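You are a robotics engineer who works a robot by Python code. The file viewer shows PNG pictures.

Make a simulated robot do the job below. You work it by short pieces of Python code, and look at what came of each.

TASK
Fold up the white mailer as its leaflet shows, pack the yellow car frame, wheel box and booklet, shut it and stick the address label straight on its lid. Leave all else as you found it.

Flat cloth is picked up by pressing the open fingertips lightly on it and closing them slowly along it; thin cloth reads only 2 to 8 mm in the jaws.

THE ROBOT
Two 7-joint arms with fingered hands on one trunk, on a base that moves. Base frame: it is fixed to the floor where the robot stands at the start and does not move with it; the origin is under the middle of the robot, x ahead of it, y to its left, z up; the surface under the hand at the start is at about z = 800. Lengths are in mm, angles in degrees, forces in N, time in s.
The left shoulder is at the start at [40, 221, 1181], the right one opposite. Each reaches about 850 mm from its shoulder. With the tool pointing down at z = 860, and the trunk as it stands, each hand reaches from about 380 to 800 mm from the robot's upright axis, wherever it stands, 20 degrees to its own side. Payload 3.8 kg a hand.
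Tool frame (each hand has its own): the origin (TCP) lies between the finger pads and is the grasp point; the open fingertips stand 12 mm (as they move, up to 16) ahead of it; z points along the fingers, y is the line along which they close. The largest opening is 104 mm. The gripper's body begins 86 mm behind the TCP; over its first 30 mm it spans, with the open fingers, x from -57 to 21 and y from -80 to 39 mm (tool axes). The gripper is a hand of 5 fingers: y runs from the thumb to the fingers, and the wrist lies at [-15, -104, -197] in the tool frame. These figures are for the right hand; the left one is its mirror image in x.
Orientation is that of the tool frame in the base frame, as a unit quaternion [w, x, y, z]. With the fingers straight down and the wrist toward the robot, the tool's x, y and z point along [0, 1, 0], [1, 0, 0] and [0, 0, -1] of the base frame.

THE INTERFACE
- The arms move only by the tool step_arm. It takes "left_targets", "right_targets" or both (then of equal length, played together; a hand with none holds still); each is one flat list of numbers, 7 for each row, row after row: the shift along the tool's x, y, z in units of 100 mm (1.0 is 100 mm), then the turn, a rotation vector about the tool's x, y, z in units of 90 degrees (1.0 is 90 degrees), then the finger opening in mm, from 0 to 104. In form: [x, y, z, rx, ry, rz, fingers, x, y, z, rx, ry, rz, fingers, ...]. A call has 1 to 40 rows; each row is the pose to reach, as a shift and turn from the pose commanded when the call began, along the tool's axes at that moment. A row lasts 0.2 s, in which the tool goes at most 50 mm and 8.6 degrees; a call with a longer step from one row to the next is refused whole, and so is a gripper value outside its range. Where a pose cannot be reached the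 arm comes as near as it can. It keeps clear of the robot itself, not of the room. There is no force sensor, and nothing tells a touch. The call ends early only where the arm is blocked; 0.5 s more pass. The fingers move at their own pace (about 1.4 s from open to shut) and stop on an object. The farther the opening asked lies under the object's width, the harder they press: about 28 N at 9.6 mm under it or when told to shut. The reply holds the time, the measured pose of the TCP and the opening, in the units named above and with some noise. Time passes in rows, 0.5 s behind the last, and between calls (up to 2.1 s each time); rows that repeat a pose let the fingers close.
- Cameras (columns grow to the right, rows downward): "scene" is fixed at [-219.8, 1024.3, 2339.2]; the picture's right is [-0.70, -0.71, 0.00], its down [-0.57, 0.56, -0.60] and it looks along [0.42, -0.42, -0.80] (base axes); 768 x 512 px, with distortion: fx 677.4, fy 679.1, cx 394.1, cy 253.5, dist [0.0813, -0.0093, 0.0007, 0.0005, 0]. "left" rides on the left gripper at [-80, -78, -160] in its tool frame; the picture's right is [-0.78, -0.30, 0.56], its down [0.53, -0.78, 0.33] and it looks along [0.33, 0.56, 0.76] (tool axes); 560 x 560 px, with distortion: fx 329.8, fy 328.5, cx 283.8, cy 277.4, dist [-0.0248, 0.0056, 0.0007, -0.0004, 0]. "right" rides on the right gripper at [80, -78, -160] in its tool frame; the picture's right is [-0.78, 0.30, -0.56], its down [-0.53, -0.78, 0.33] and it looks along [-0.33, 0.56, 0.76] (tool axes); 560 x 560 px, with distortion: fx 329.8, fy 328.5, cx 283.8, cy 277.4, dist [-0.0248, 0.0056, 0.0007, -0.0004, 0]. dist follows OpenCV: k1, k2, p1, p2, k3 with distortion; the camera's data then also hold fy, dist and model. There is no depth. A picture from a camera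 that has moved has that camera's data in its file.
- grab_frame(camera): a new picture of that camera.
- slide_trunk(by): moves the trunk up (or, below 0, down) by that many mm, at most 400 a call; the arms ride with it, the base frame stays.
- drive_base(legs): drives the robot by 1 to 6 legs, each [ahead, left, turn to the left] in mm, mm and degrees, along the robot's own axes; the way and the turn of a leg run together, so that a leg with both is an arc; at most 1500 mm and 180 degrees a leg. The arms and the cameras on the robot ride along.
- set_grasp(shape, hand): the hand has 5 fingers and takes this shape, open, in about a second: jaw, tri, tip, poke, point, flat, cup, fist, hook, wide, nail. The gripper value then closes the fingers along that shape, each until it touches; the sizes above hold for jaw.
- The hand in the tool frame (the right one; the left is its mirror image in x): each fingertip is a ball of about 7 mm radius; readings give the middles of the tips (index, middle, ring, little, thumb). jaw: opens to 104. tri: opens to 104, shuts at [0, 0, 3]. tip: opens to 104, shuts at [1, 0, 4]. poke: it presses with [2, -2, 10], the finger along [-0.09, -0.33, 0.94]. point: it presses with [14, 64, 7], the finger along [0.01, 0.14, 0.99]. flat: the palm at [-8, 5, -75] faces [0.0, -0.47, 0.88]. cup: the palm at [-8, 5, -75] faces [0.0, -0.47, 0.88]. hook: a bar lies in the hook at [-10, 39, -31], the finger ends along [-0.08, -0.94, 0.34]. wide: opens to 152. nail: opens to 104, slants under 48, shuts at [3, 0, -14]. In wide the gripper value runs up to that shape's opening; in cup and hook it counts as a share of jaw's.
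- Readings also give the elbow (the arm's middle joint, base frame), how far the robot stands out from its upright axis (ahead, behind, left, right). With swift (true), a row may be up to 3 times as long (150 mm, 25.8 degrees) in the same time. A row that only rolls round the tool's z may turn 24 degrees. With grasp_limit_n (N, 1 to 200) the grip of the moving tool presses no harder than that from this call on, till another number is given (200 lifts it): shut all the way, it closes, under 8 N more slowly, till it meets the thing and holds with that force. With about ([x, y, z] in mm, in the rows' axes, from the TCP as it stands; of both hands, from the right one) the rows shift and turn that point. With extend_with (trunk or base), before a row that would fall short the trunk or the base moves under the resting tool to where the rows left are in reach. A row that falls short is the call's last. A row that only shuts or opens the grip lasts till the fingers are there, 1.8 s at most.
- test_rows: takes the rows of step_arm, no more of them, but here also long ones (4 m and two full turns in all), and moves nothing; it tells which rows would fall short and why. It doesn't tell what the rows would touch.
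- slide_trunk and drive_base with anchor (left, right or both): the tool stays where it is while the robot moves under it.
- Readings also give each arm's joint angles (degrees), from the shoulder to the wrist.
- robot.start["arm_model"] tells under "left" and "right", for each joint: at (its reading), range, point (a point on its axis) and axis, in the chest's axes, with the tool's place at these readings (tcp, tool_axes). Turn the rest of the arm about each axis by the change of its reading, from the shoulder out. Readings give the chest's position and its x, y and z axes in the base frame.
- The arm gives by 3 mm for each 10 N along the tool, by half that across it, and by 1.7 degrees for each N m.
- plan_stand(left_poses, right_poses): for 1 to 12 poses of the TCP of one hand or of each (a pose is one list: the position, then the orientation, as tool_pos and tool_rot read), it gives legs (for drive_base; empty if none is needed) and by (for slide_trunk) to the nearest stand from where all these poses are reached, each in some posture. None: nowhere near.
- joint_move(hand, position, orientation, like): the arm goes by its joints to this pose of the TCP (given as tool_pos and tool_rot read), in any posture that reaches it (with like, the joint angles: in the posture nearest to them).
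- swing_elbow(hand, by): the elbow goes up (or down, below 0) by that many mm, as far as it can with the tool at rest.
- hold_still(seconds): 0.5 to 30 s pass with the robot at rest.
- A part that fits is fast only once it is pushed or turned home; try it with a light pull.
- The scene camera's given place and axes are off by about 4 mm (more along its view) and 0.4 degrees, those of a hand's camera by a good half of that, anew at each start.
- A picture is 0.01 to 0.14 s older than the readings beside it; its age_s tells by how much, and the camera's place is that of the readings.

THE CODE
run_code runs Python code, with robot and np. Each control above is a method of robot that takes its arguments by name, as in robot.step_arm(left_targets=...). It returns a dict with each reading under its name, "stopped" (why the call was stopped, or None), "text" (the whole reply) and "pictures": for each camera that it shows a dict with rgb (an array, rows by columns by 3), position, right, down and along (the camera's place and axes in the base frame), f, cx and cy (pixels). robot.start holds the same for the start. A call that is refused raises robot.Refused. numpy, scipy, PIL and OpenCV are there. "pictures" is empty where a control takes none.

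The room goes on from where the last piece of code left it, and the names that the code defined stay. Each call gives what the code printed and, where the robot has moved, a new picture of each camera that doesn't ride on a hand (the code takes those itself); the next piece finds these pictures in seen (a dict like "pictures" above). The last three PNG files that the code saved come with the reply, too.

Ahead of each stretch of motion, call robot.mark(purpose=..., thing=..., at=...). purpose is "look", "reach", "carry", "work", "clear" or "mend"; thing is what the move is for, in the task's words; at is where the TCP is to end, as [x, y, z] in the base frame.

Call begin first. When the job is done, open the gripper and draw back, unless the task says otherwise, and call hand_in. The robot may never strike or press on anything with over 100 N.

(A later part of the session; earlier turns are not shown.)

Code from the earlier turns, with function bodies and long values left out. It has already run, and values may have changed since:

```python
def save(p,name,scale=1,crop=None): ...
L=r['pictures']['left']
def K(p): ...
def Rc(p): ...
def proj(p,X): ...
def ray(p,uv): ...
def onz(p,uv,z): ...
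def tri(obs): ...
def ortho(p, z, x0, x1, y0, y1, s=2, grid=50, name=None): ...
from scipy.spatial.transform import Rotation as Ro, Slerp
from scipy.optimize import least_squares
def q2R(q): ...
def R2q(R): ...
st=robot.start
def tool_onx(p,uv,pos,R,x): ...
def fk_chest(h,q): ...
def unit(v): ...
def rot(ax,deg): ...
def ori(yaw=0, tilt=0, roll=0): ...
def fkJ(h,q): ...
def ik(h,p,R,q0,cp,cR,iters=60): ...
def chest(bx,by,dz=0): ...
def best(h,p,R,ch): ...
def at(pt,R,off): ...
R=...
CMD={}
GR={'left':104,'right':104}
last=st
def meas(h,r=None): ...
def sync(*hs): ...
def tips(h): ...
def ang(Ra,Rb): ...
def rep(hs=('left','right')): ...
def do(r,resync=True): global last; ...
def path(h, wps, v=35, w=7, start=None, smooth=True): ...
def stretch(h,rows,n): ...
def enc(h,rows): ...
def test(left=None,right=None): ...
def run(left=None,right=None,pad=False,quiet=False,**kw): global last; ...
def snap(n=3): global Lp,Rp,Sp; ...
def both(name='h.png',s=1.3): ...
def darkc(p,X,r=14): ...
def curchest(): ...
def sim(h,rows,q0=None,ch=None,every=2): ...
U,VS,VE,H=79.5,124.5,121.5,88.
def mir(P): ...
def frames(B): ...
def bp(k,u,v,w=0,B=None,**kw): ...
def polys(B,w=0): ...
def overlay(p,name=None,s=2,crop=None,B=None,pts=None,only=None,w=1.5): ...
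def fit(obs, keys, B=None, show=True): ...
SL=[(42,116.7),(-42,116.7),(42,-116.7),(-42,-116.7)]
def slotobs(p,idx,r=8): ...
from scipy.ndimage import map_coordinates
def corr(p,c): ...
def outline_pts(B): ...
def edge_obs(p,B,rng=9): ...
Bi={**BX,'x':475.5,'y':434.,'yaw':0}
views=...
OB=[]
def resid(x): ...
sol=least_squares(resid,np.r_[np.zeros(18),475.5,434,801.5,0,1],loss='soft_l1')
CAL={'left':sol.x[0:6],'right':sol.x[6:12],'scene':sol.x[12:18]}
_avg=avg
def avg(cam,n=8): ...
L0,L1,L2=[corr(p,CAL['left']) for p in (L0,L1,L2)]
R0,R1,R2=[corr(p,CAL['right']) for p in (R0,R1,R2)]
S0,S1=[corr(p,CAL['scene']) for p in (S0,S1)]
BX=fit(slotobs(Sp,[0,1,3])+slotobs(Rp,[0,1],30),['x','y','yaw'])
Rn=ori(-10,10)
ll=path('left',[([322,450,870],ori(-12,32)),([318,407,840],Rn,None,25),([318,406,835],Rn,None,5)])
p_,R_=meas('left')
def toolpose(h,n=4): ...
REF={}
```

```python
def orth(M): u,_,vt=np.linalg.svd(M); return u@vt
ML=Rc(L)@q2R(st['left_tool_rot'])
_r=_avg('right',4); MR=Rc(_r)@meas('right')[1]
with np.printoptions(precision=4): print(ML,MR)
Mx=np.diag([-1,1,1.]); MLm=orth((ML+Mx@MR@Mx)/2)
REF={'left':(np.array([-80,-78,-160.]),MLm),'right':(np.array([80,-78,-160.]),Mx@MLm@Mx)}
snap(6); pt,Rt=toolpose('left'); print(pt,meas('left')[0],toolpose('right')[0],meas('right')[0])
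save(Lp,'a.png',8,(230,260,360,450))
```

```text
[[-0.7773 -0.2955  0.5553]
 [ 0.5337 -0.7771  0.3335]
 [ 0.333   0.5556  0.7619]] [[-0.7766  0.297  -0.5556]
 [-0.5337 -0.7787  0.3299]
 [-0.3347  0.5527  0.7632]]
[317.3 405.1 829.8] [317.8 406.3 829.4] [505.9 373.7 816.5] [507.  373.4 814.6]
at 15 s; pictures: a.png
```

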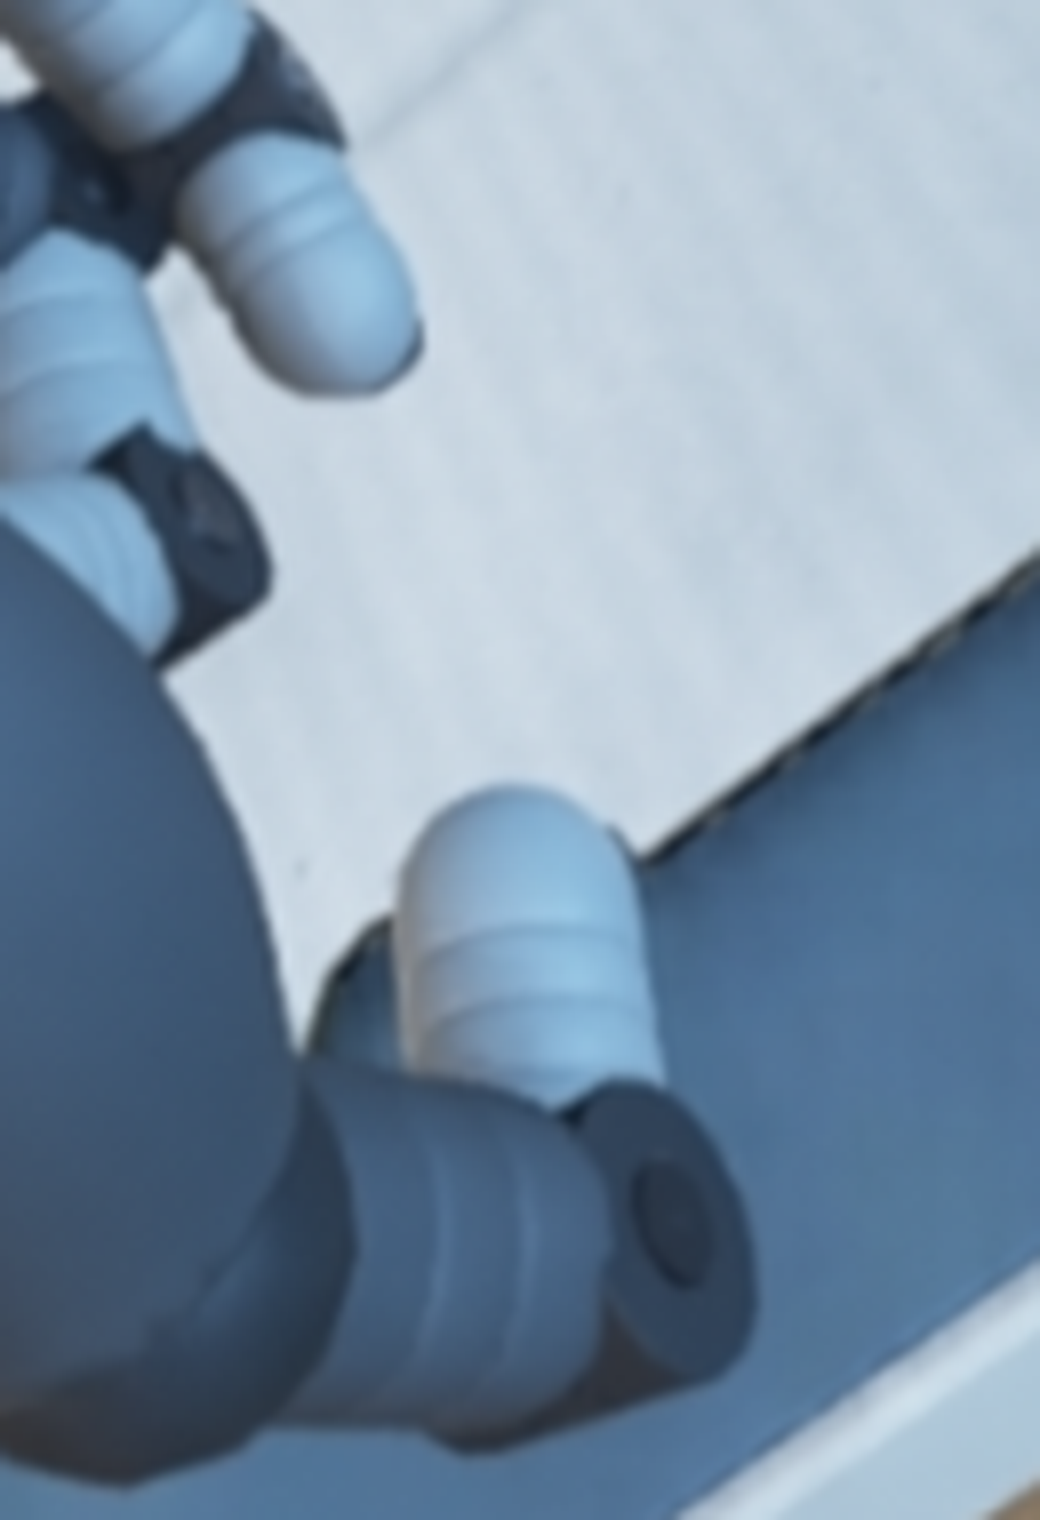

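```python
for uv in [(230+518/8-.5,260+905/8-.5),(230+545/8-.5,260+1260/8-.5)]: print(tool_onx(Lp,uv,*meas('left'),-2))
TH=np.array([-2,-20.5,-15.])
robot.mark(purpose='reach',thing='white mailer: front wall',at=[322,402,799])
run(path('left',[(at([299,406,815],Rn,TH),Rn,None,10),(at([299,406,810.5],Rn,TH),Rn,None,2)]))
print(last['left_fingertips'],tips('left')[[0,4]])
snap(5); overlay(Lp,'a.png',5,(200,260,420,460))
```

```text
[ -2.  -25.1 -13. ]
[ -2.  -47.8 -23.8]
t 16.0 stopped None base [-110.2, 433.6, 0.1] chest [-112.3, 434.8, 1184.5]
  left [321.4 403.8 798.9] dev [-0.4 -0.2 -0.4] 0.4deg open 30.8 q [ 14.  11. -48. 112. -17. -73.  42.] elb [-13. 691. 896.]
  right [507.2 373.7 814.4] dev [-1.   1.8  2.9] 0.5deg open 41.4 q [ 55.  13. -37.  56.  61. -68. -47.] elb [ 168.  163. 1010.]
[[-2.8, 21.5, -13.8], [9.1, -3.8, -47.6], [24.9, -7.8, -56.6], [36.0, -8.0, -61.7], [-2.7, -22.7, -14.8]] [[339.3 397.8 816.3]
 [296.3 405.3 809.4]]
at 16 s; pictures: scene, a.png
```

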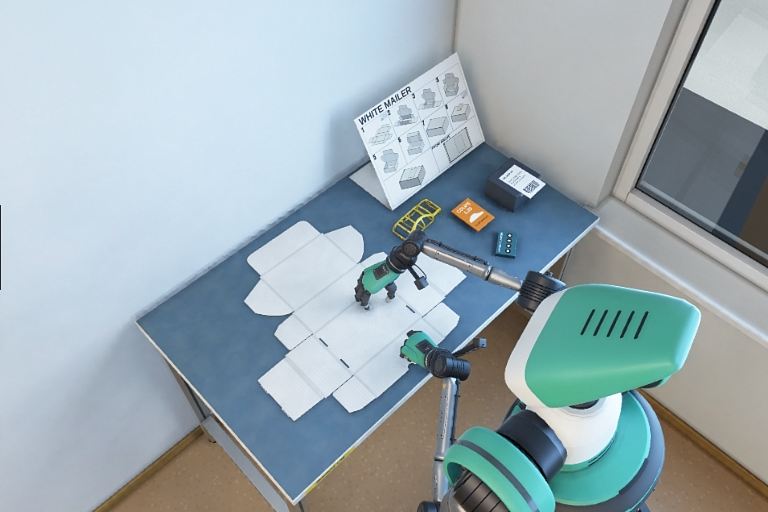

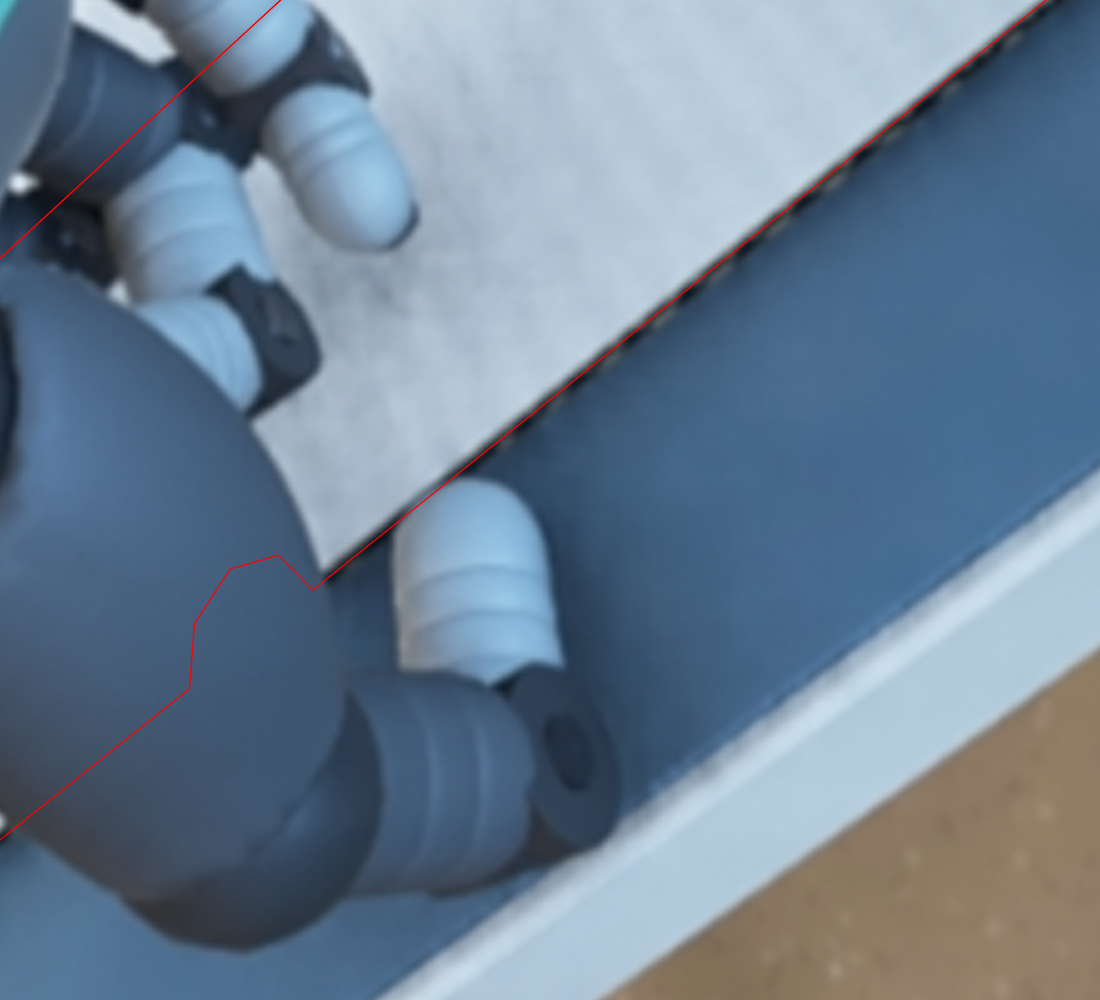

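```python
pL=CMD['left'][0].copy()
robot.mark(purpose='work',thing='white mailer: front wall',at=list(pL+[11,0,-1.3]))
run(path('left',[(pL+[3,0,-1.3],None,None,2),(pL+[11,0,-1.3],None,None,2)]))
print(last['left_fingertips'],tips('left')[[0,4]])
snap(5); overlay(Lp,'a.png',5,(200,260,420,460)); B_=fit(slotobs(Rp,[0,1],30)+slotobs(Sp,[0,1,3]),['x','y','yaw'])
```

```text
t 17.5 stopped None base [-110.3, 433.6, 0.1] chest [-112.9, 434.8, 1184.5]
  left [332.2 401.7 799.1] dev [-0.6 -2.3  1.1] 0.3deg open 31.0 q [ 18.  12. -50. 110. -15. -73.  44.] elb [  7. 694. 901.]
  right [507.5 374.  814.7] dev [-0.7  2.1  3.2] 0.7deg open 37.5 q [ 55.  13. -37.  56.  62. -67. -48.] elb [ 168.  163. 1010.]
[[-2.8, 21.5, -13.8], [9.1, -3.8, -47.6], [24.9, -7.8, -56.6], [36.0, -8.0, -61.7], [-1.8, -23.6, -13.7]] [[350.2 395.7 816.5]
 [306.6 404.3 808.4]]
{'x': 480.0, 'y': 435.2, 'yaw': -0.8} res [ 0.3  0.2 -0.4 -0.3 -0.3 -0.5  0.  -0.2 -0.2 -0.2]
at 18 s; pictures: scene, a.png
```

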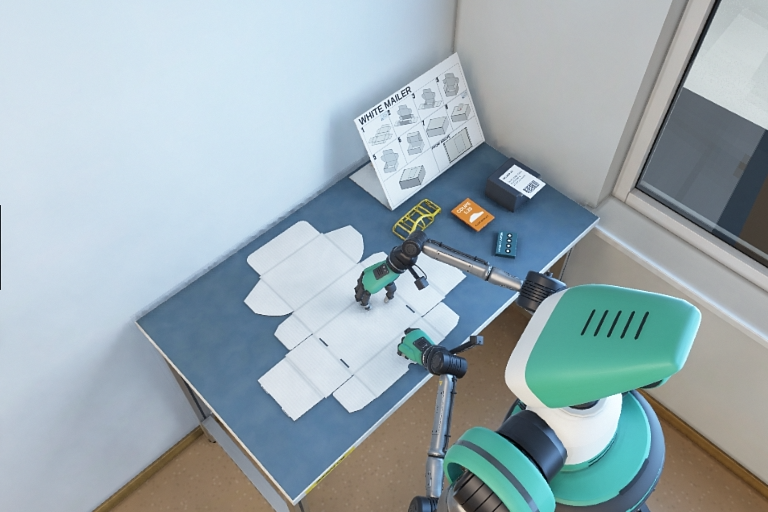

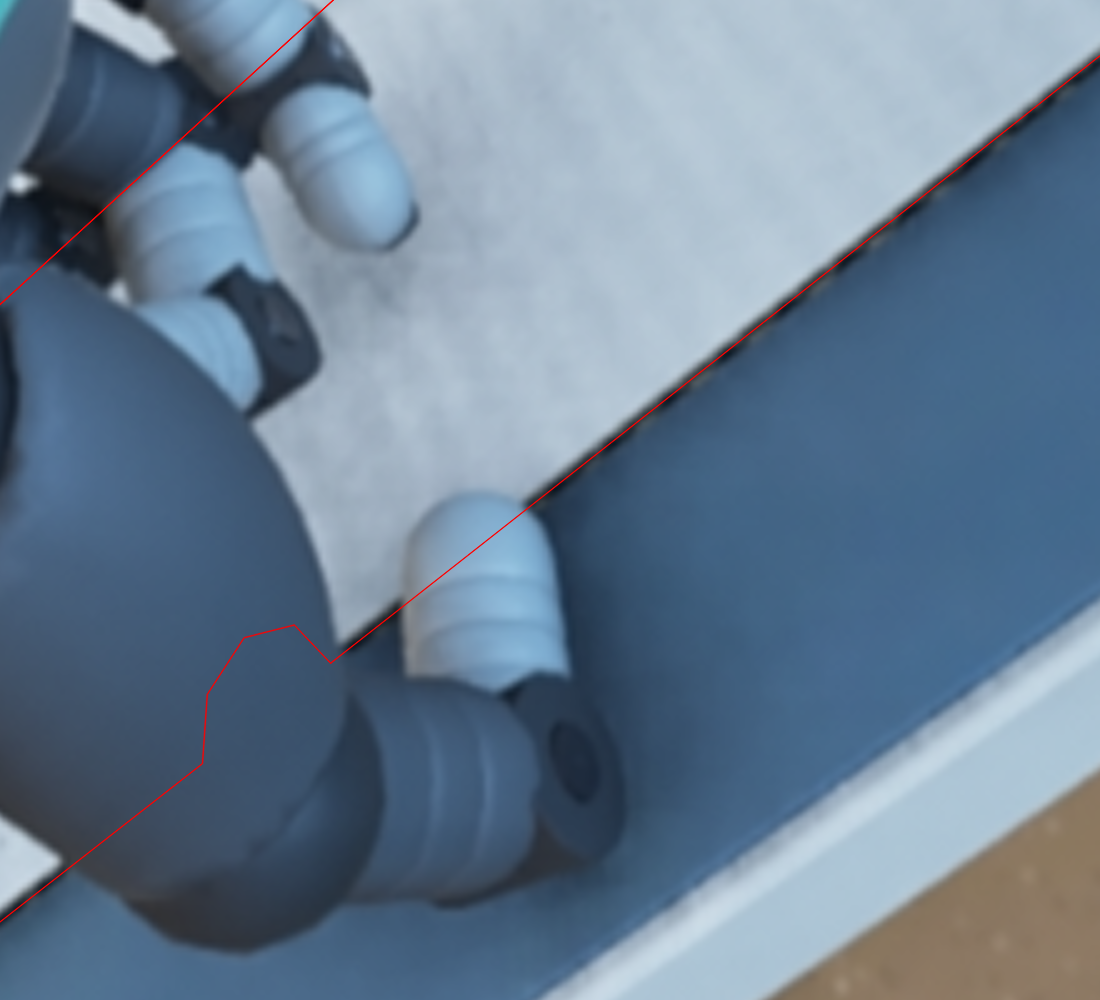

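```python
BX=B_
pL=CMD['left'][0].copy()
wp=[(pL+[88*(1-np.cos(np.radians(a)))+min(2,a/3),0,88*np.sin(np.radians(a))],None,None,2.5) for a in (2,4,6,9,12)]
run(path('left',wp))
print(last['left_fingertips'],tips('left')[[0,4]])
snap(5); overlay(Lp,'a.png',2); overlay(Rp,'b.png',2)
```

```text
t 19.4 stopped None base [-110.2, 433.6, 0.1] chest [-113.7, 433.9, 1186.1]
  left [337.4 404.2 817.7] dev [0.7 0.2 1.4] 0.5deg open 30.9 q [ 20.  12. -50. 112. -13. -76.  43.] elb [ 16. 698. 903.]
  right [507.8 373.8 814.5] dev [-0.4  1.9  3. ] 0.6deg open 40.0 q [ 55.  13. -37.  56.  62. -67. -48.] elb [ 165.  168. 1010.]
[[-2.8, 21.5, -13.8], [9.1, -3.8, -47.6], [24.9, -7.8, -56.6], [36.0, -8.0, -61.7], [-2.4, -23.0, -14.7]] [[355.3 398.2 835.1]
 [312.1 406.  828.1]]
at 19 s; pictures: scene, a.png, b.png
```

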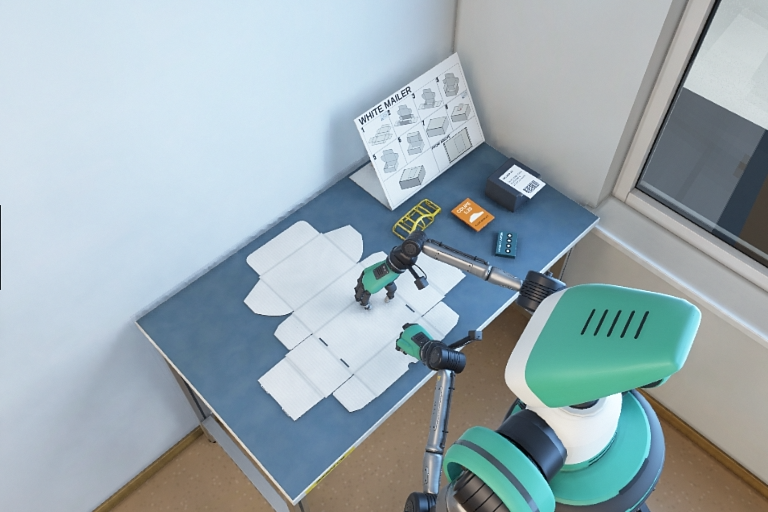

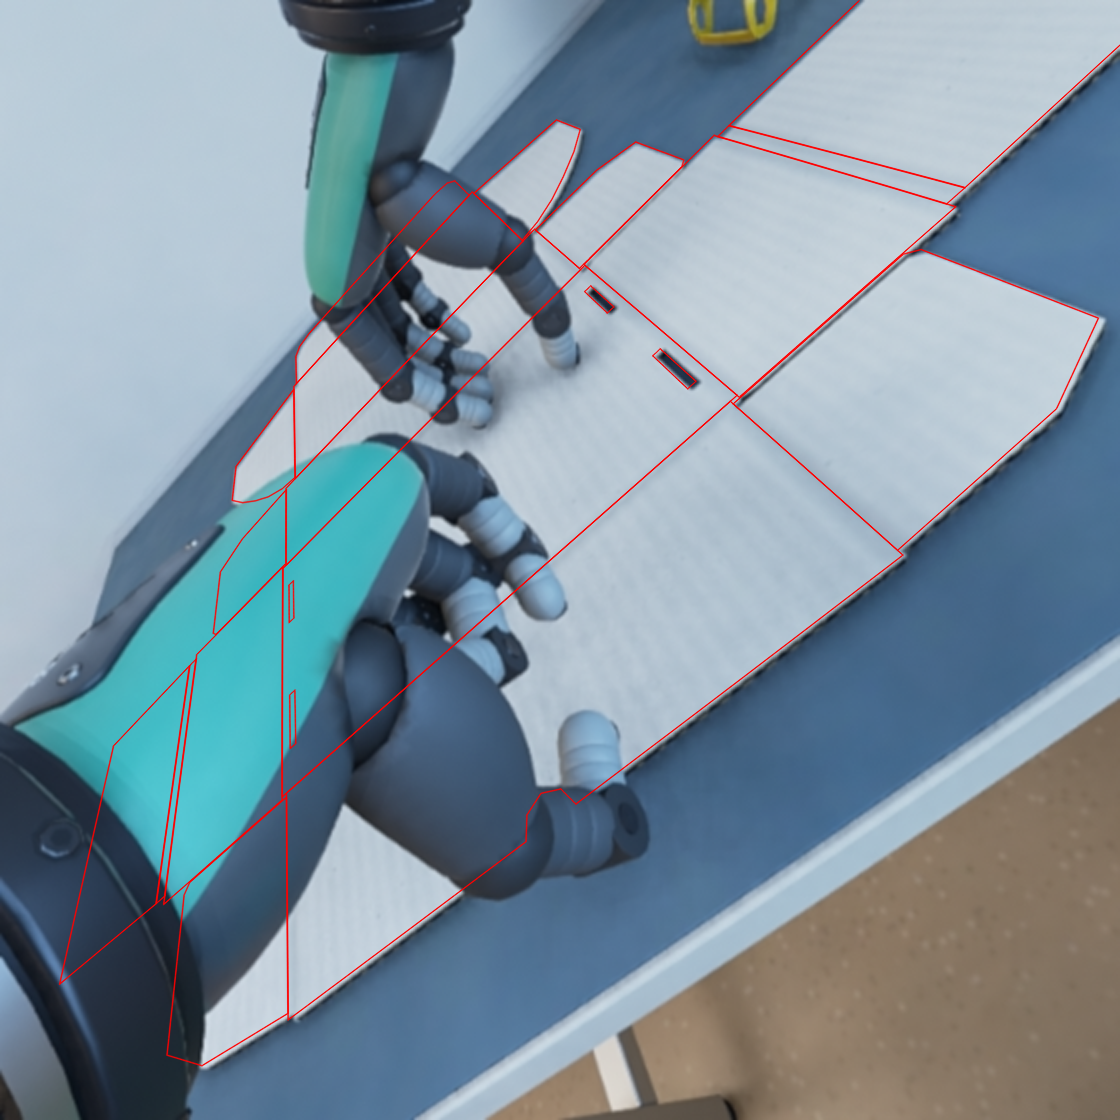

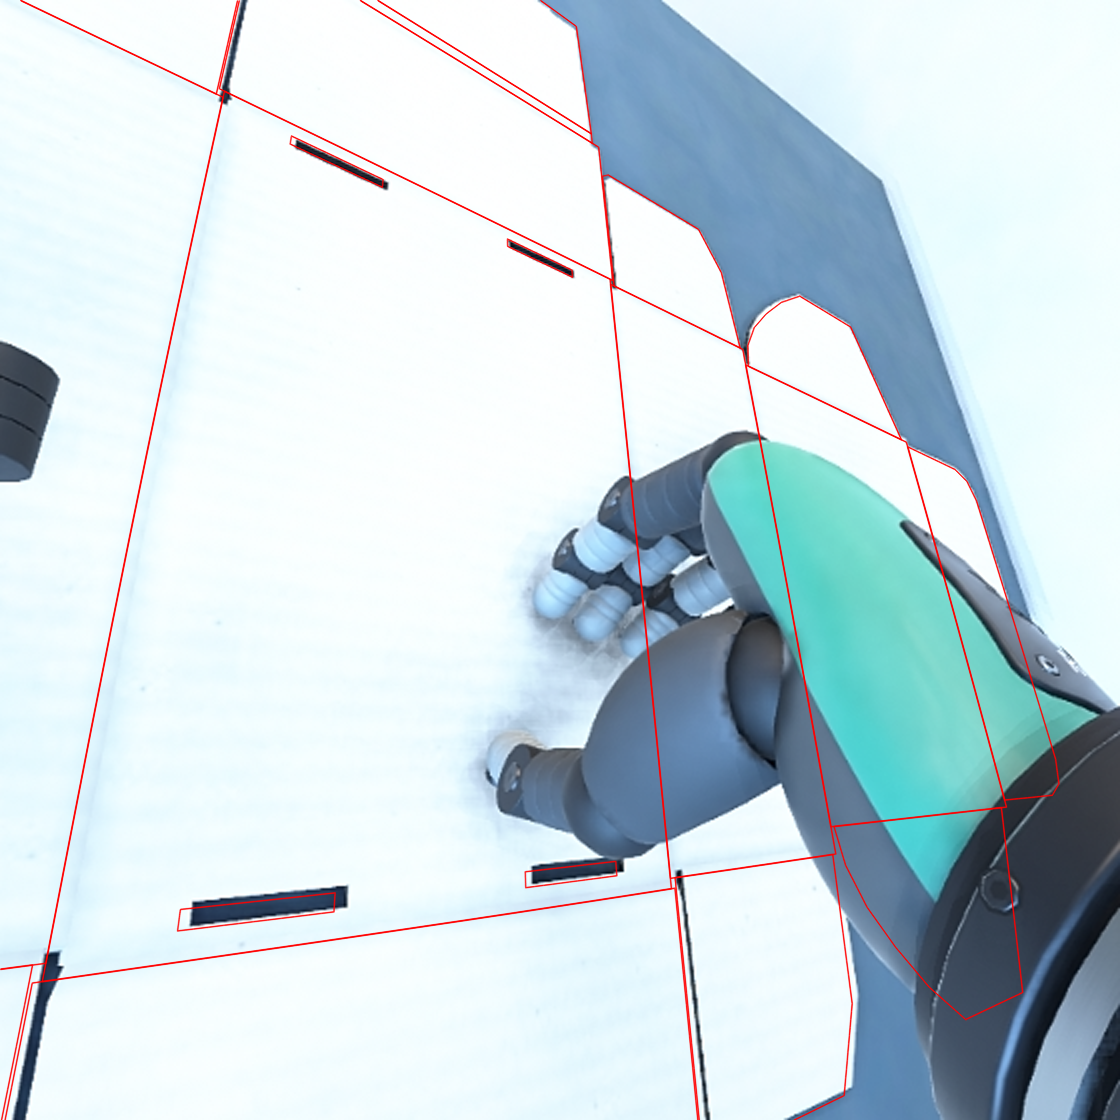

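```python
BX=fit(slotobs(Rp,[0,1],30)+slotobs(Sp,[0,1,3])+slotobs(Lp,[2,3],20),['x','y','yaw'])
# table edge from the left camera
for uv in [(560,614/2+10),(415/2,1119/2)]: pass
ortho(Lp,799.8,240,330,300,480,6,grid=10,name='a.png')
RH2=ori(15,-1,6)
ll=path('left',[([345,440,860],ori(-15,10)),([380,640,910],ori(-50,14)),([420,770,900],ori(-80,18),None,30)])
sim('left',ll); test(ll)
rr=path('right',[([507,378,826],None,104,8),([478,425,826],RH2,104,20),([476,430,818],RH2,104,6),([476,430,811],RH2,104,3),([300,430,811],RH2,104,25)])
sim('right',rr); test(None,rr)
```

```text
{'x': 479.1, 'y': 434.5, 'yaw': -1.4} res [ 0.2  1.1 -0.7 -0.7  0.2 -0.4 -0.1 -0.1  0.7  0.8 -0.2 -1.1 -1.1  0.1]
   0 p [341. 425. 841.] e0 m28 [ 24.  18. -49. 116.  -4. -77.  41.] elb [ 29. 725. 917.] wr [ 211.  470. 1017.]
   2 p [352. 479. 870.] e0 m21 [ 29.  34. -46. 123.  15. -70.  36.] elb [ 42. 803. 957.] wr [ 228.  546. 1044.]
   4 p [363. 542. 885.] e0 m21 [ 32.  52. -42. 123.  39. -54.  23.] elb [  30.  873. 1016.] wr [ 251.  633. 1056.]
   6 p [374. 604. 901.] e0 m27 [ 36.  65. -42. 117.  70. -41.  -4.] elb [  13.  912. 1072.] wr [ 278.  717. 1069.]
   8 p [387. 663. 908.] e0 m40 [ 37.  68. -39. 104. 102. -46. -42.] elb [   9.  919. 1085.] wr [ 314.  796. 1073.]
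   10 p [404. 717. 904.] e0 m50 [ 40.  61. -34.  85. 114. -65. -67.] elb [  32.  903. 1066.] wr [ 359.  867. 1064.]
   12 p [420. 770. 900.] e0 m29 [ 53.  52. -37.  59. 115. -86. -87.] elb [  83.  874. 1067.] wr [ 407.  930. 1055.]
left 13 rows: every row is in reach
left fingertips at the last pose, as now bent (base frame): [[420.0, 753.0, 921.0], [425.0, 790.0, 944.0], [440.0, 798.0, 952.0], [450.0, 803.0, 957.0], [413.0, 796.0, 908.0]]
   0 p [508. 375. 819.] e0 m37 [ 58.  14. -42.  55.  66. -66. -47.] elb [ 167.  162. 1021.] wr [ 477.  274. 1016.]
   2 p [503. 384. 826.] e0 m41 [ 59.  18. -50.  61.  68. -61. -34.] elb [ 166.  144. 1027.] wr [ 464.  285. 1023.]
   4 p [496. 396. 826.] e0 m45 [ 59.  22. -57.  69.  61. -56. -10.] elb [ 161.  127. 1027.] wr [ 438.  305. 1022.]
   6 p [488. 409. 826.] e0 m47 [ 60.  24. -62.  76.  51. -55.  14.] elb [ 160.  121. 1029.] wr [ 415.  329. 1022.]
   8 p [480. 422. 826.] e0 m46 [ 60.  23. -66.  80.  41. -58.  37.] elb [ 161.  124. 1029.] wr [ 395.  356. 1022.]
   10 p [476. 429. 819.] e0 m46 [ 61.  23. -69.  80.  38. -58.  44.] elb [ 164.  128. 1031.] wr [ 388.  369. 1015.]
   12 p [476. 430. 813.] e0 m46 [ 62.  23. -71.  79.  39. -57.  45.] elb [ 166.  127. 1034.] wr [ 388.  369. 1009.]
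   14 p [444. 430. 811.] e0 m50 [ 61.  27. -73.  88.  36. -59.  51.] elb [ 156.  108. 1031.] wr [ 356.  369. 1007.]
   16 p [396. 430. 811.] e0 m45 [ 58.  31. -75.  99.  32. -63.  57.] elb [ 141.   86. 1027.] wr [ 308.  369. 1007.]
   18 p [348. 430. 811.] e0 m34 [ 56.  35. -76. 110.  28. -66.  63.] elb [ 126.   69. 1022.] wr [ 260.  369. 1007.]
   20 p [300. 430. 811.] e0 m25 [ 53.  38. -78. 119.  23. -70.  68.] elb [ 112.   56. 1017.] wr [ 212.  369. 1007.]
right 21 rows: right hand would fall short: row 20, 21 (row 20: the arm would meet the other arm; short by 23.0 mm and 0.0 degrees; the last pose is in reach with the trunk moved by 100.0 mm; with extend_with the robot looks for a place from which the rows are in reach)
right fingertips at the last pose, as now bent (base frame): [[322.0, 443.0, 806.0], [328.0, 427.0, 804.0], [333.0, 411.0, 807.0], [340.0, 395.0, 817.0], [274.0, 423.0, 808.0]]
at 19 s; pictures: scene, a.png
```

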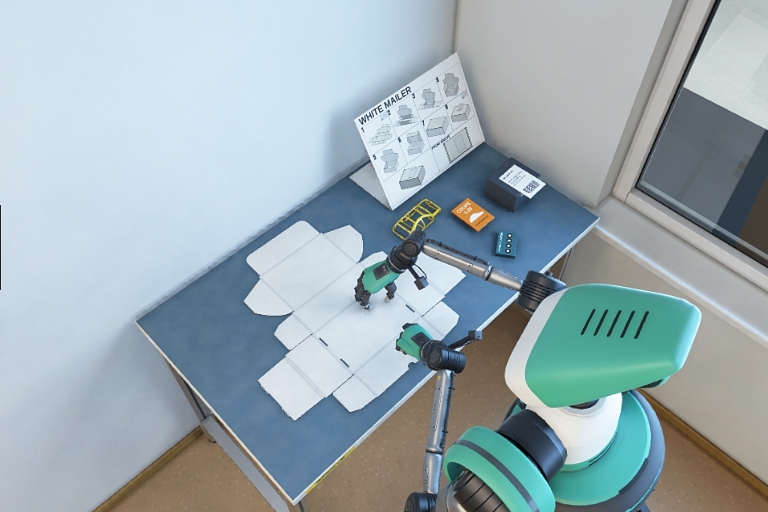

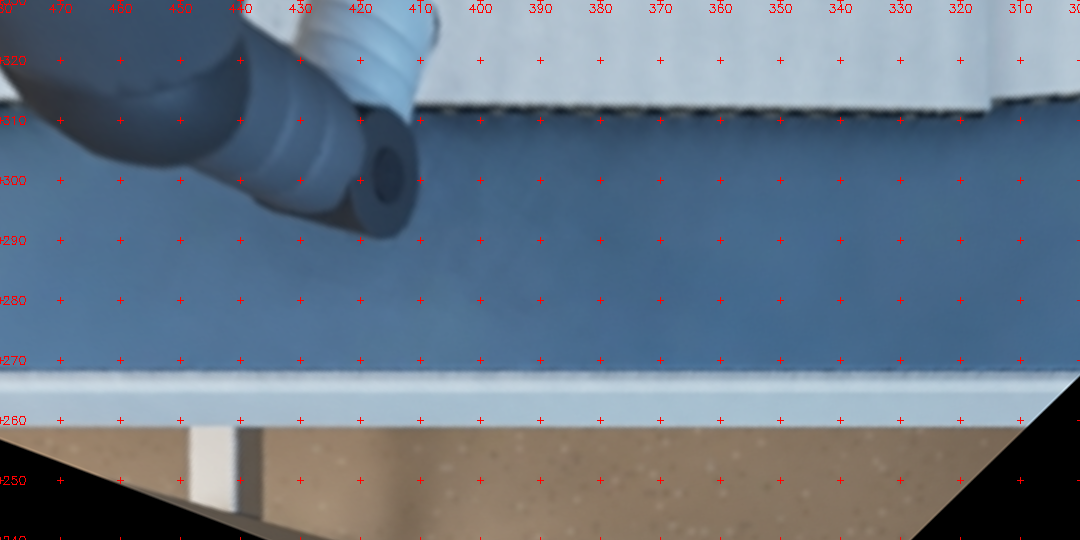

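```python
robot.mark(purpose='reach',thing='white mailer: base',at=[475,430,811])
rr=path('right',[([507,378,826],None,104,8),([478,425,828],RH2,104,20),([475,430,820],RH2,104,6),([475,430,816],RH2,104,3)])
run(ll,rr)
do(robot.set_grasp(shape='flat',hand='left'),False); GR['left']=104
rep(); print(last['left_fingertips'],tips('right'),last['right_fingertips'])
snap(); both()
```

```text
t 22.5 stopped None base [-110.2, 433.6, 0.1] chest [-112.5, 433.9, 1184.5]
  left [420.3 770.3 899.9] dev [ 0.3  0.3 -0.1] 0.3deg open 30.7 q [ 47.  46. -21.  59. 104. -92. -85.] elb [  88.  860. 1042.]
  right [474.  430.4 817. ] dev [-1.   0.4  1. ] 0.7deg open 97.3 q [ 44.  12. -43.  81.  23. -67.  28.] elb [127. 169. 966.]
t 23.4 stopped None base [-110.2, 433.6, 0.1] chest [-112.6, 433.9, 1184.5]
  left [420.2 770.4 899.5] dev [ 0.2  0.4 -0.5] 0.2deg open 96.1 q [ 47.  46. -21.  60. 103. -92. -85.] elb [  85.  860. 1042.]
  right [474.  430.4 817. ] dev [-1.   0.4  1. ] 0.7deg open 97.3 q [ 44.  12. -43.  81.  23. -67.  28.] elb [127. 169. 966.]
[[-10.6, 91.7, -20.1], [10.7, 100.1, -13.2], [32.2, 89.9, -15.8], [55.9, 67.8, -29.1], [-46.7, 54.0, -46.9]] [[524.5 450.  813.7]
 [533.6 435.7 812.2]
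 [538.2 418.7 812.9]
 [540.8 402.3 831.5]
 [416.  414.8 814.5]] [[5.3, 53.9, 3.6], [-11.0, 58.9, 3.4], [-28.4, 58.9, 0.9], [-42.9, 57.0, -19.4], [-0.1, -60.1, 2.8]]
at 24 s; pictures: scene, h.png
```

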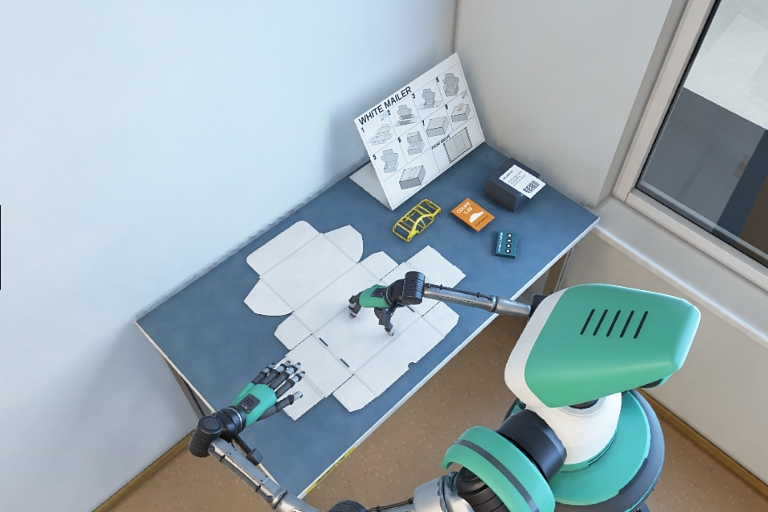

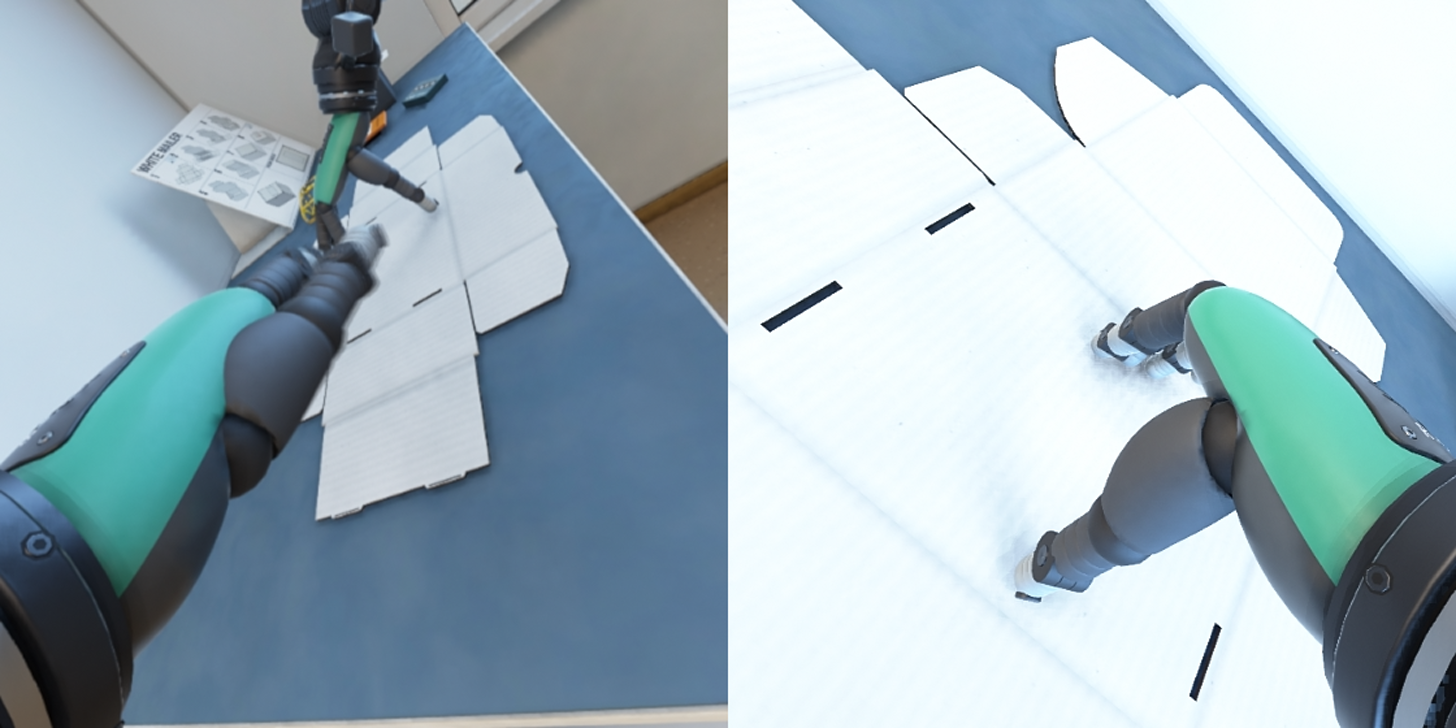

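```python
sync()
pR,RR=CMD['right']; RR=rot([0,1,0],-0.7)@RR
robot.mark(purpose='carry',thing='white mailer',at=[290,430,811])
run(None,path('right',[(pR+[0,0,-5.8],RR,None,3),(pR+[-10,0,-5.8],RR,None,8),(pR+[-70,0,-5.8],RR,None,18),(pR+[-75,0,-5.8],RR,None,6)]))
print(tips('right'))
snap(); B_={**BX,'x':BX['x']-75}; overlay(Rp,'a.png',1.5,B=B_); overlay(Lp,'b.png',1.5,B=B_)
```

```text
t 26.0 stopped None base [-110.2, 433.6, 0.1] chest [-112.5, 434.0, 1184.5]
  left [420.4 770.4 899.4] dev [ 0.2  0.  -0.1] 0.0deg open 96.1 q [ 47.  46. -21.  60. 103. -92. -85.] elb [  85.  860. 1042.]
  right [401.8 430.8 814.2] dev [2.8 0.4 3. ] 0.8deg open 97.9 q [ 33.  18. -44. 100.  16. -71.  35.] elb [ 78. 139. 934.]
[[452.4 450.3 812.2]
 [463.5 436.3 810.6]
 [466.1 418.9 811.7]
 [468.1 402.5 830.4]
 [343.8 415.4 810.2]]
at 26 s; pictures: scene, a.png, b.png
```

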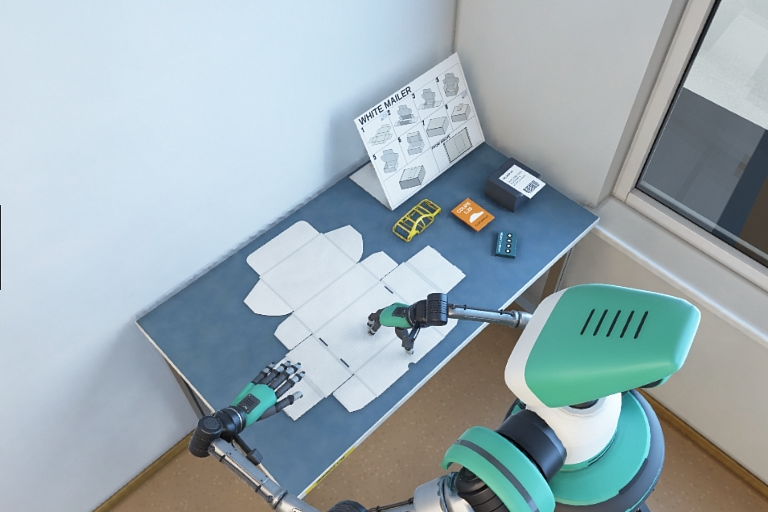

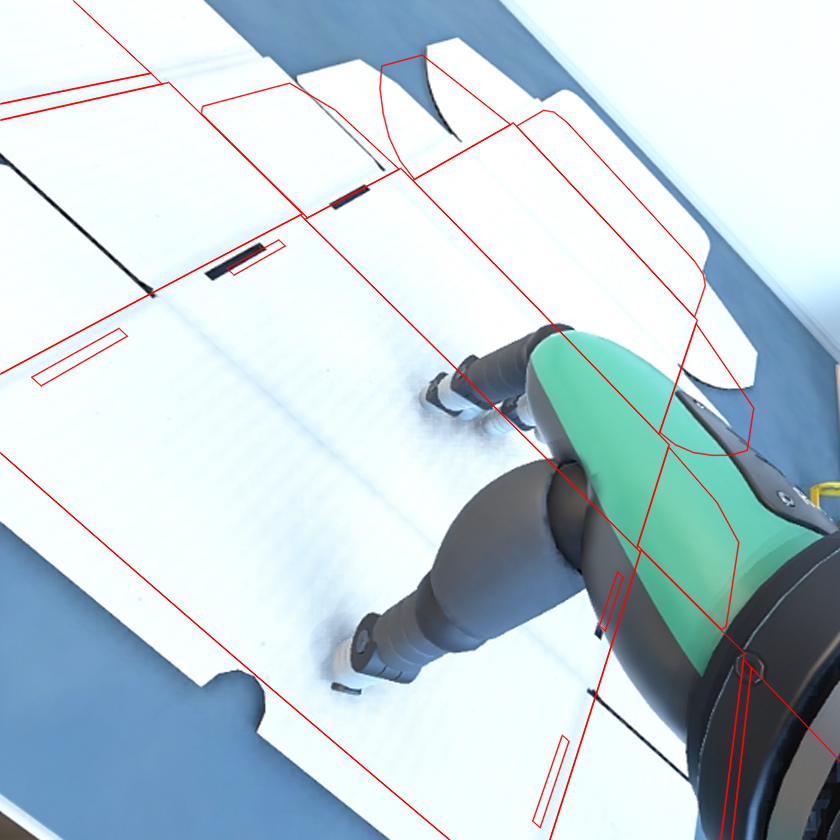

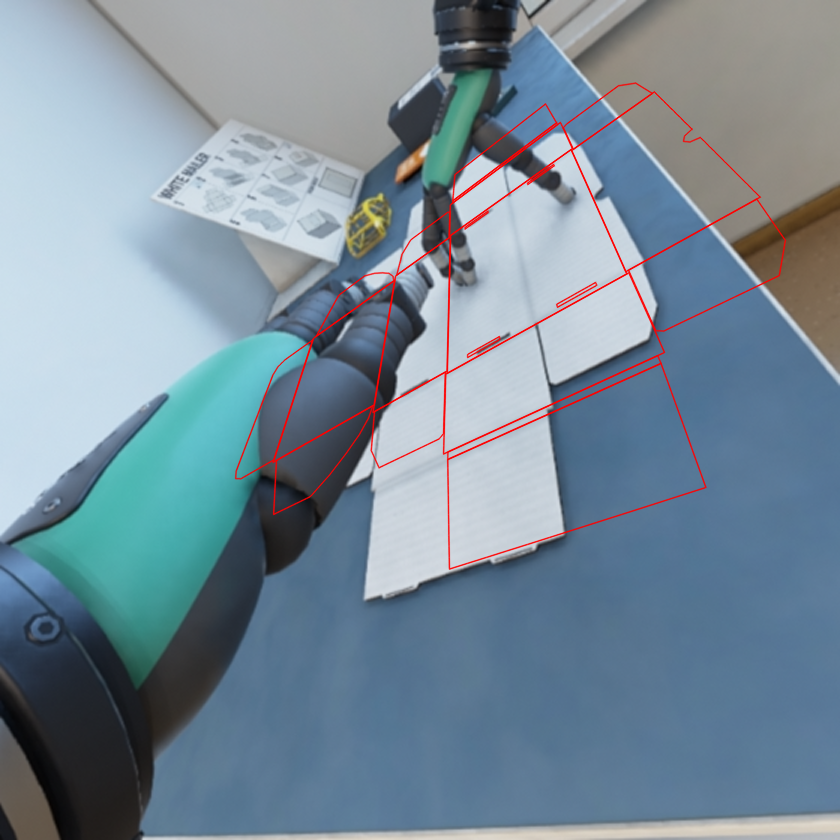

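```python
BX=fit(slotobs(Rp,[0,1],25)+slotobs(Sp,[0,1,2]),['x','y','yaw'])
MF=np.array(last['left_fingertips'][1]); MJ=np.array([-11,58.9,3.6]); print(last['left_fingertips'])
RRk=ori(10,-4,4); RLk=ori(-15,-15)
eR=bp('iR',76,-245); eL=bp('iL',76,245); print(eR,eL)
rr=path('right',[(CMD['right'][0]+[5,-10,18],None,None,12),(at([eR[0]+10,eR[1]+25,835],RRk,MJ),RRk),(at([eR[0]+14,eR[1],815],RRk,MJ),RRk,None,18),(at([eR[0]+13,eR[1],806.3],RRk,MJ),RRk,None,4)])
ll=path('left',[(at([eL[0]+10,eL[1],840],RLk,MF),RLk),(at([eL[0]+14,eL[1],815],RLk,MF),RLk,None,18),(at([eL[0]+13,eL[1],806],RLk,MF),RLk,None,4)])
test(ll,rr)
robot.mark(purpose='reach',thing='white mailer: side flaps',at=list(rr[-1][0]))
run(ll,rr); print(tips('left'),tips('right'))
snap(); both()
```

```text
{'x': 479.1, 'y': 436.0, 'yaw': -0.7} res [ 0.3 -0.1  0.   0.1 -0.1  0.4  0.1  0.5 -0.3  0.4]
[[-12.0, 95.7, -24.6], [11.1, 106.1, -19.6], [31.6, 97.1, -24.3], [55.0, 76.9, -38.0], [-39.0, 57.1, -47.0]]
[552.3 190.1 801.2] [558.  680.1 801.2]
left 14 rows: every row is in reach
left fingertips at the last pose, as now bent (base frame): [[557.0, 660.0, 816.0], [571.0, 680.0, 808.0], [569.0, 702.0, 815.0], [559.0, 728.0, 833.0], [518.0, 641.0, 847.0]]
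right 13 rows: every row is in reach
right fingertips at the last pose, as now bent (base frame): [[557.0, 205.0, 806.0], [564.0, 189.0, 805.0], [569.0, 173.0, 806.0], [570.0, 157.0, 826.0], [446.0, 179.0, 817.0]]
t 32.0 stopped None base [-110.2, 433.6, 0.1] chest [-111.4, 433.5, 1186.6]
  left [463.  695.6 815.8] dev [-1.2 -1.6  1.3] 0.3deg open 96.1 q [ 49.  39. -42.  78.  51. -73.   8.] elb [ 107.  827. 1024.]
  right [506.6 189.8 815.9] dev [ 0.7 -0.5  1.2] 0.4deg open 96.9 q [ 43.  32. -29.  76.  42. -66.   8.] elb [104.  71. 994.]
[[555.5 658.7 815.1]
 [569.8 678.8 807.6]
 [567.8 700.5 814.4]
 [558.3 727.3 832.8]
 [518.  640.7 846.7]] [[558.3 204.7 808.8]
 [566.1 189.5 808. ]
 [569.2 172.3 809. ]
 [571.5 156.7 828.5]
 [447.4 179.2 817.4]]
at 32 s; pictures: scene, h.png
```

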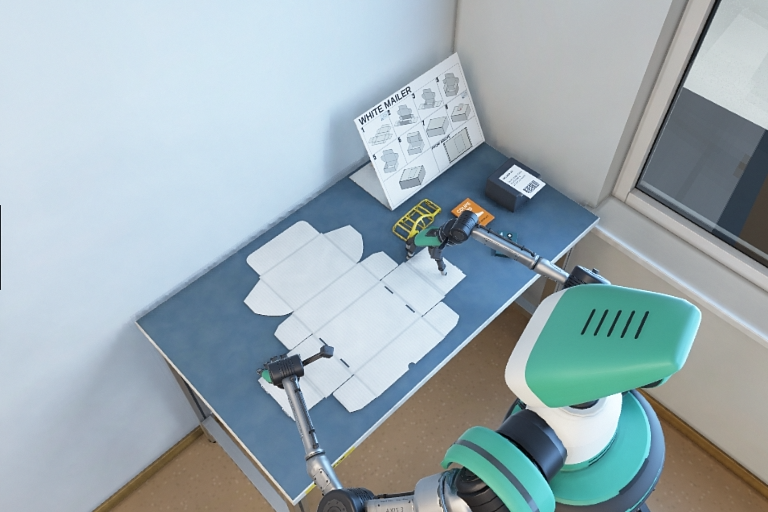

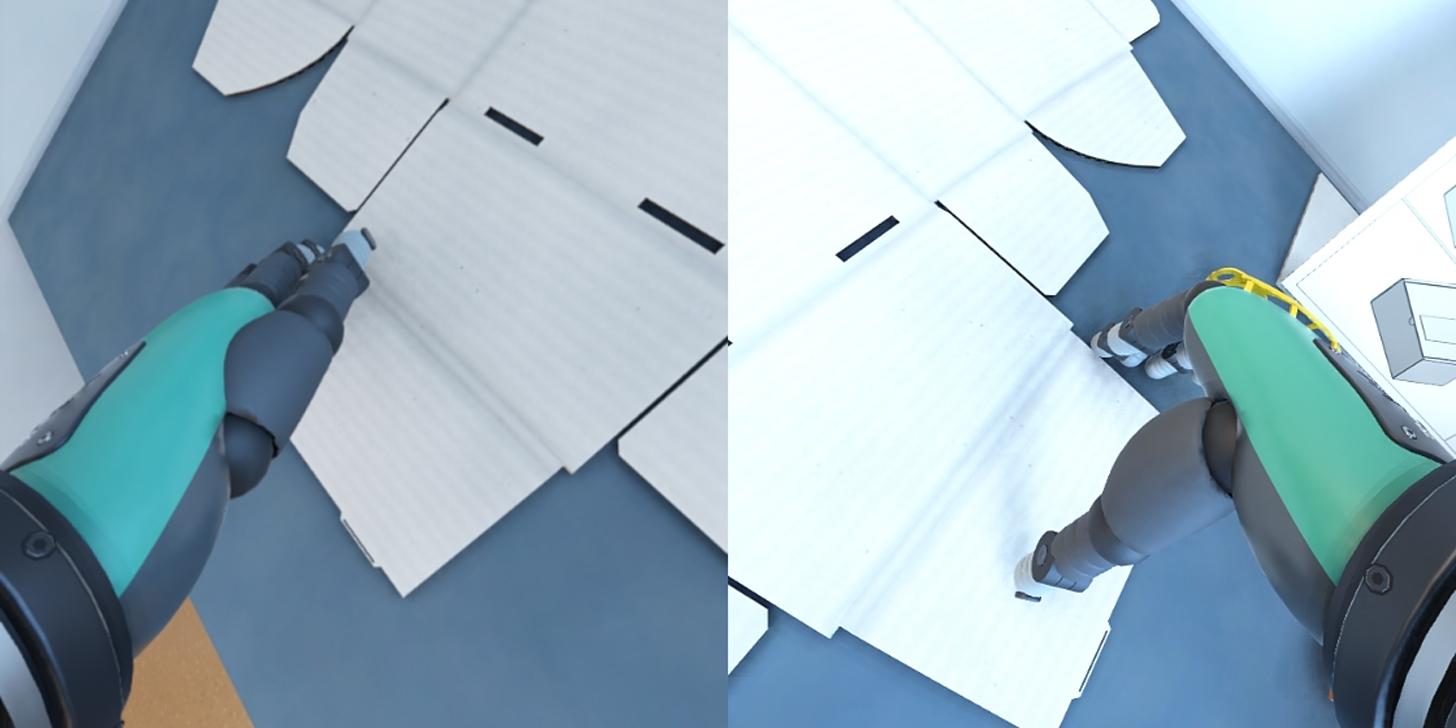

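```python
pL,pR=CMD['left'][0].copy(),CMD['right'][0].copy()
test(path('left',[(pL+[-192,0,0],None)],v=20),path('right',[(pR+[-181,0,0],None)],v=20))
robot.mark(purpose='carry',thing='white mailer',at=list(pR+[-181,0,0]))
ll=path('left',[(pL+[-12,0,0],None,None,6),(pL+[-61,0,0],None,None,15)]);rr=path('right',[(pR+[-3,0,0],None,None,1.5),(pR+[-50,0,0],None,None,14.4)])
run(ll,rr); print(tips('left')[:3],tips('right')[:3])
snap(); B_={**BX,'x':BX['x']-52,'yaw':0}; overlay(Rp,'a.png',1.5,B=B_); overlay(Lp,'b.png',1.5,B=B_)
```

```text
left 10 rows: every row is in reach
left fingertips at the last pose, as now bent (base frame): [[365.0, 659.0, 815.0], [379.0, 679.0, 808.0], [377.0, 702.0, 814.0], [367.0, 728.0, 832.0], [326.0, 641.0, 847.0]]
right 10 rows: every row is in reach
right fingertips at the last pose, as now bent (base frame): [[377.0, 206.0, 808.0], [384.0, 190.0, 806.0], [388.0, 173.0, 808.0], [389.0, 157.0, 827.0], [265.0, 180.0, 818.0]]
t 36.2 stopped None base [-110.3, 433.6, 0.1] chest [-111.9, 433.5, 1186.6]
  left [402.8 696.7 815.4] dev [-0.4 -0.5  0.9] 0.6deg open 96.1 q [ 39.  49. -39.  96.  51. -73.  15.] elb [  56.  864. 1022.]
  right [455.8 190.1 816.5] dev [-0.1 -0.2  1.8] 0.5deg open 97.5 q [ 33.  38. -27.  92.  41. -67.  14.] elb [ 59.  42. 981.]
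[[495.3 659.8 815.4]
 [510.3 677.7 808.1]
 [507.6 701.6 814.7]] [[511.1 207.4 809.7]
 [515.  191.1 808.4]
 [518.6 172.9 810. ]]
at 37 s; pictures: scene, a.png, b.png
```

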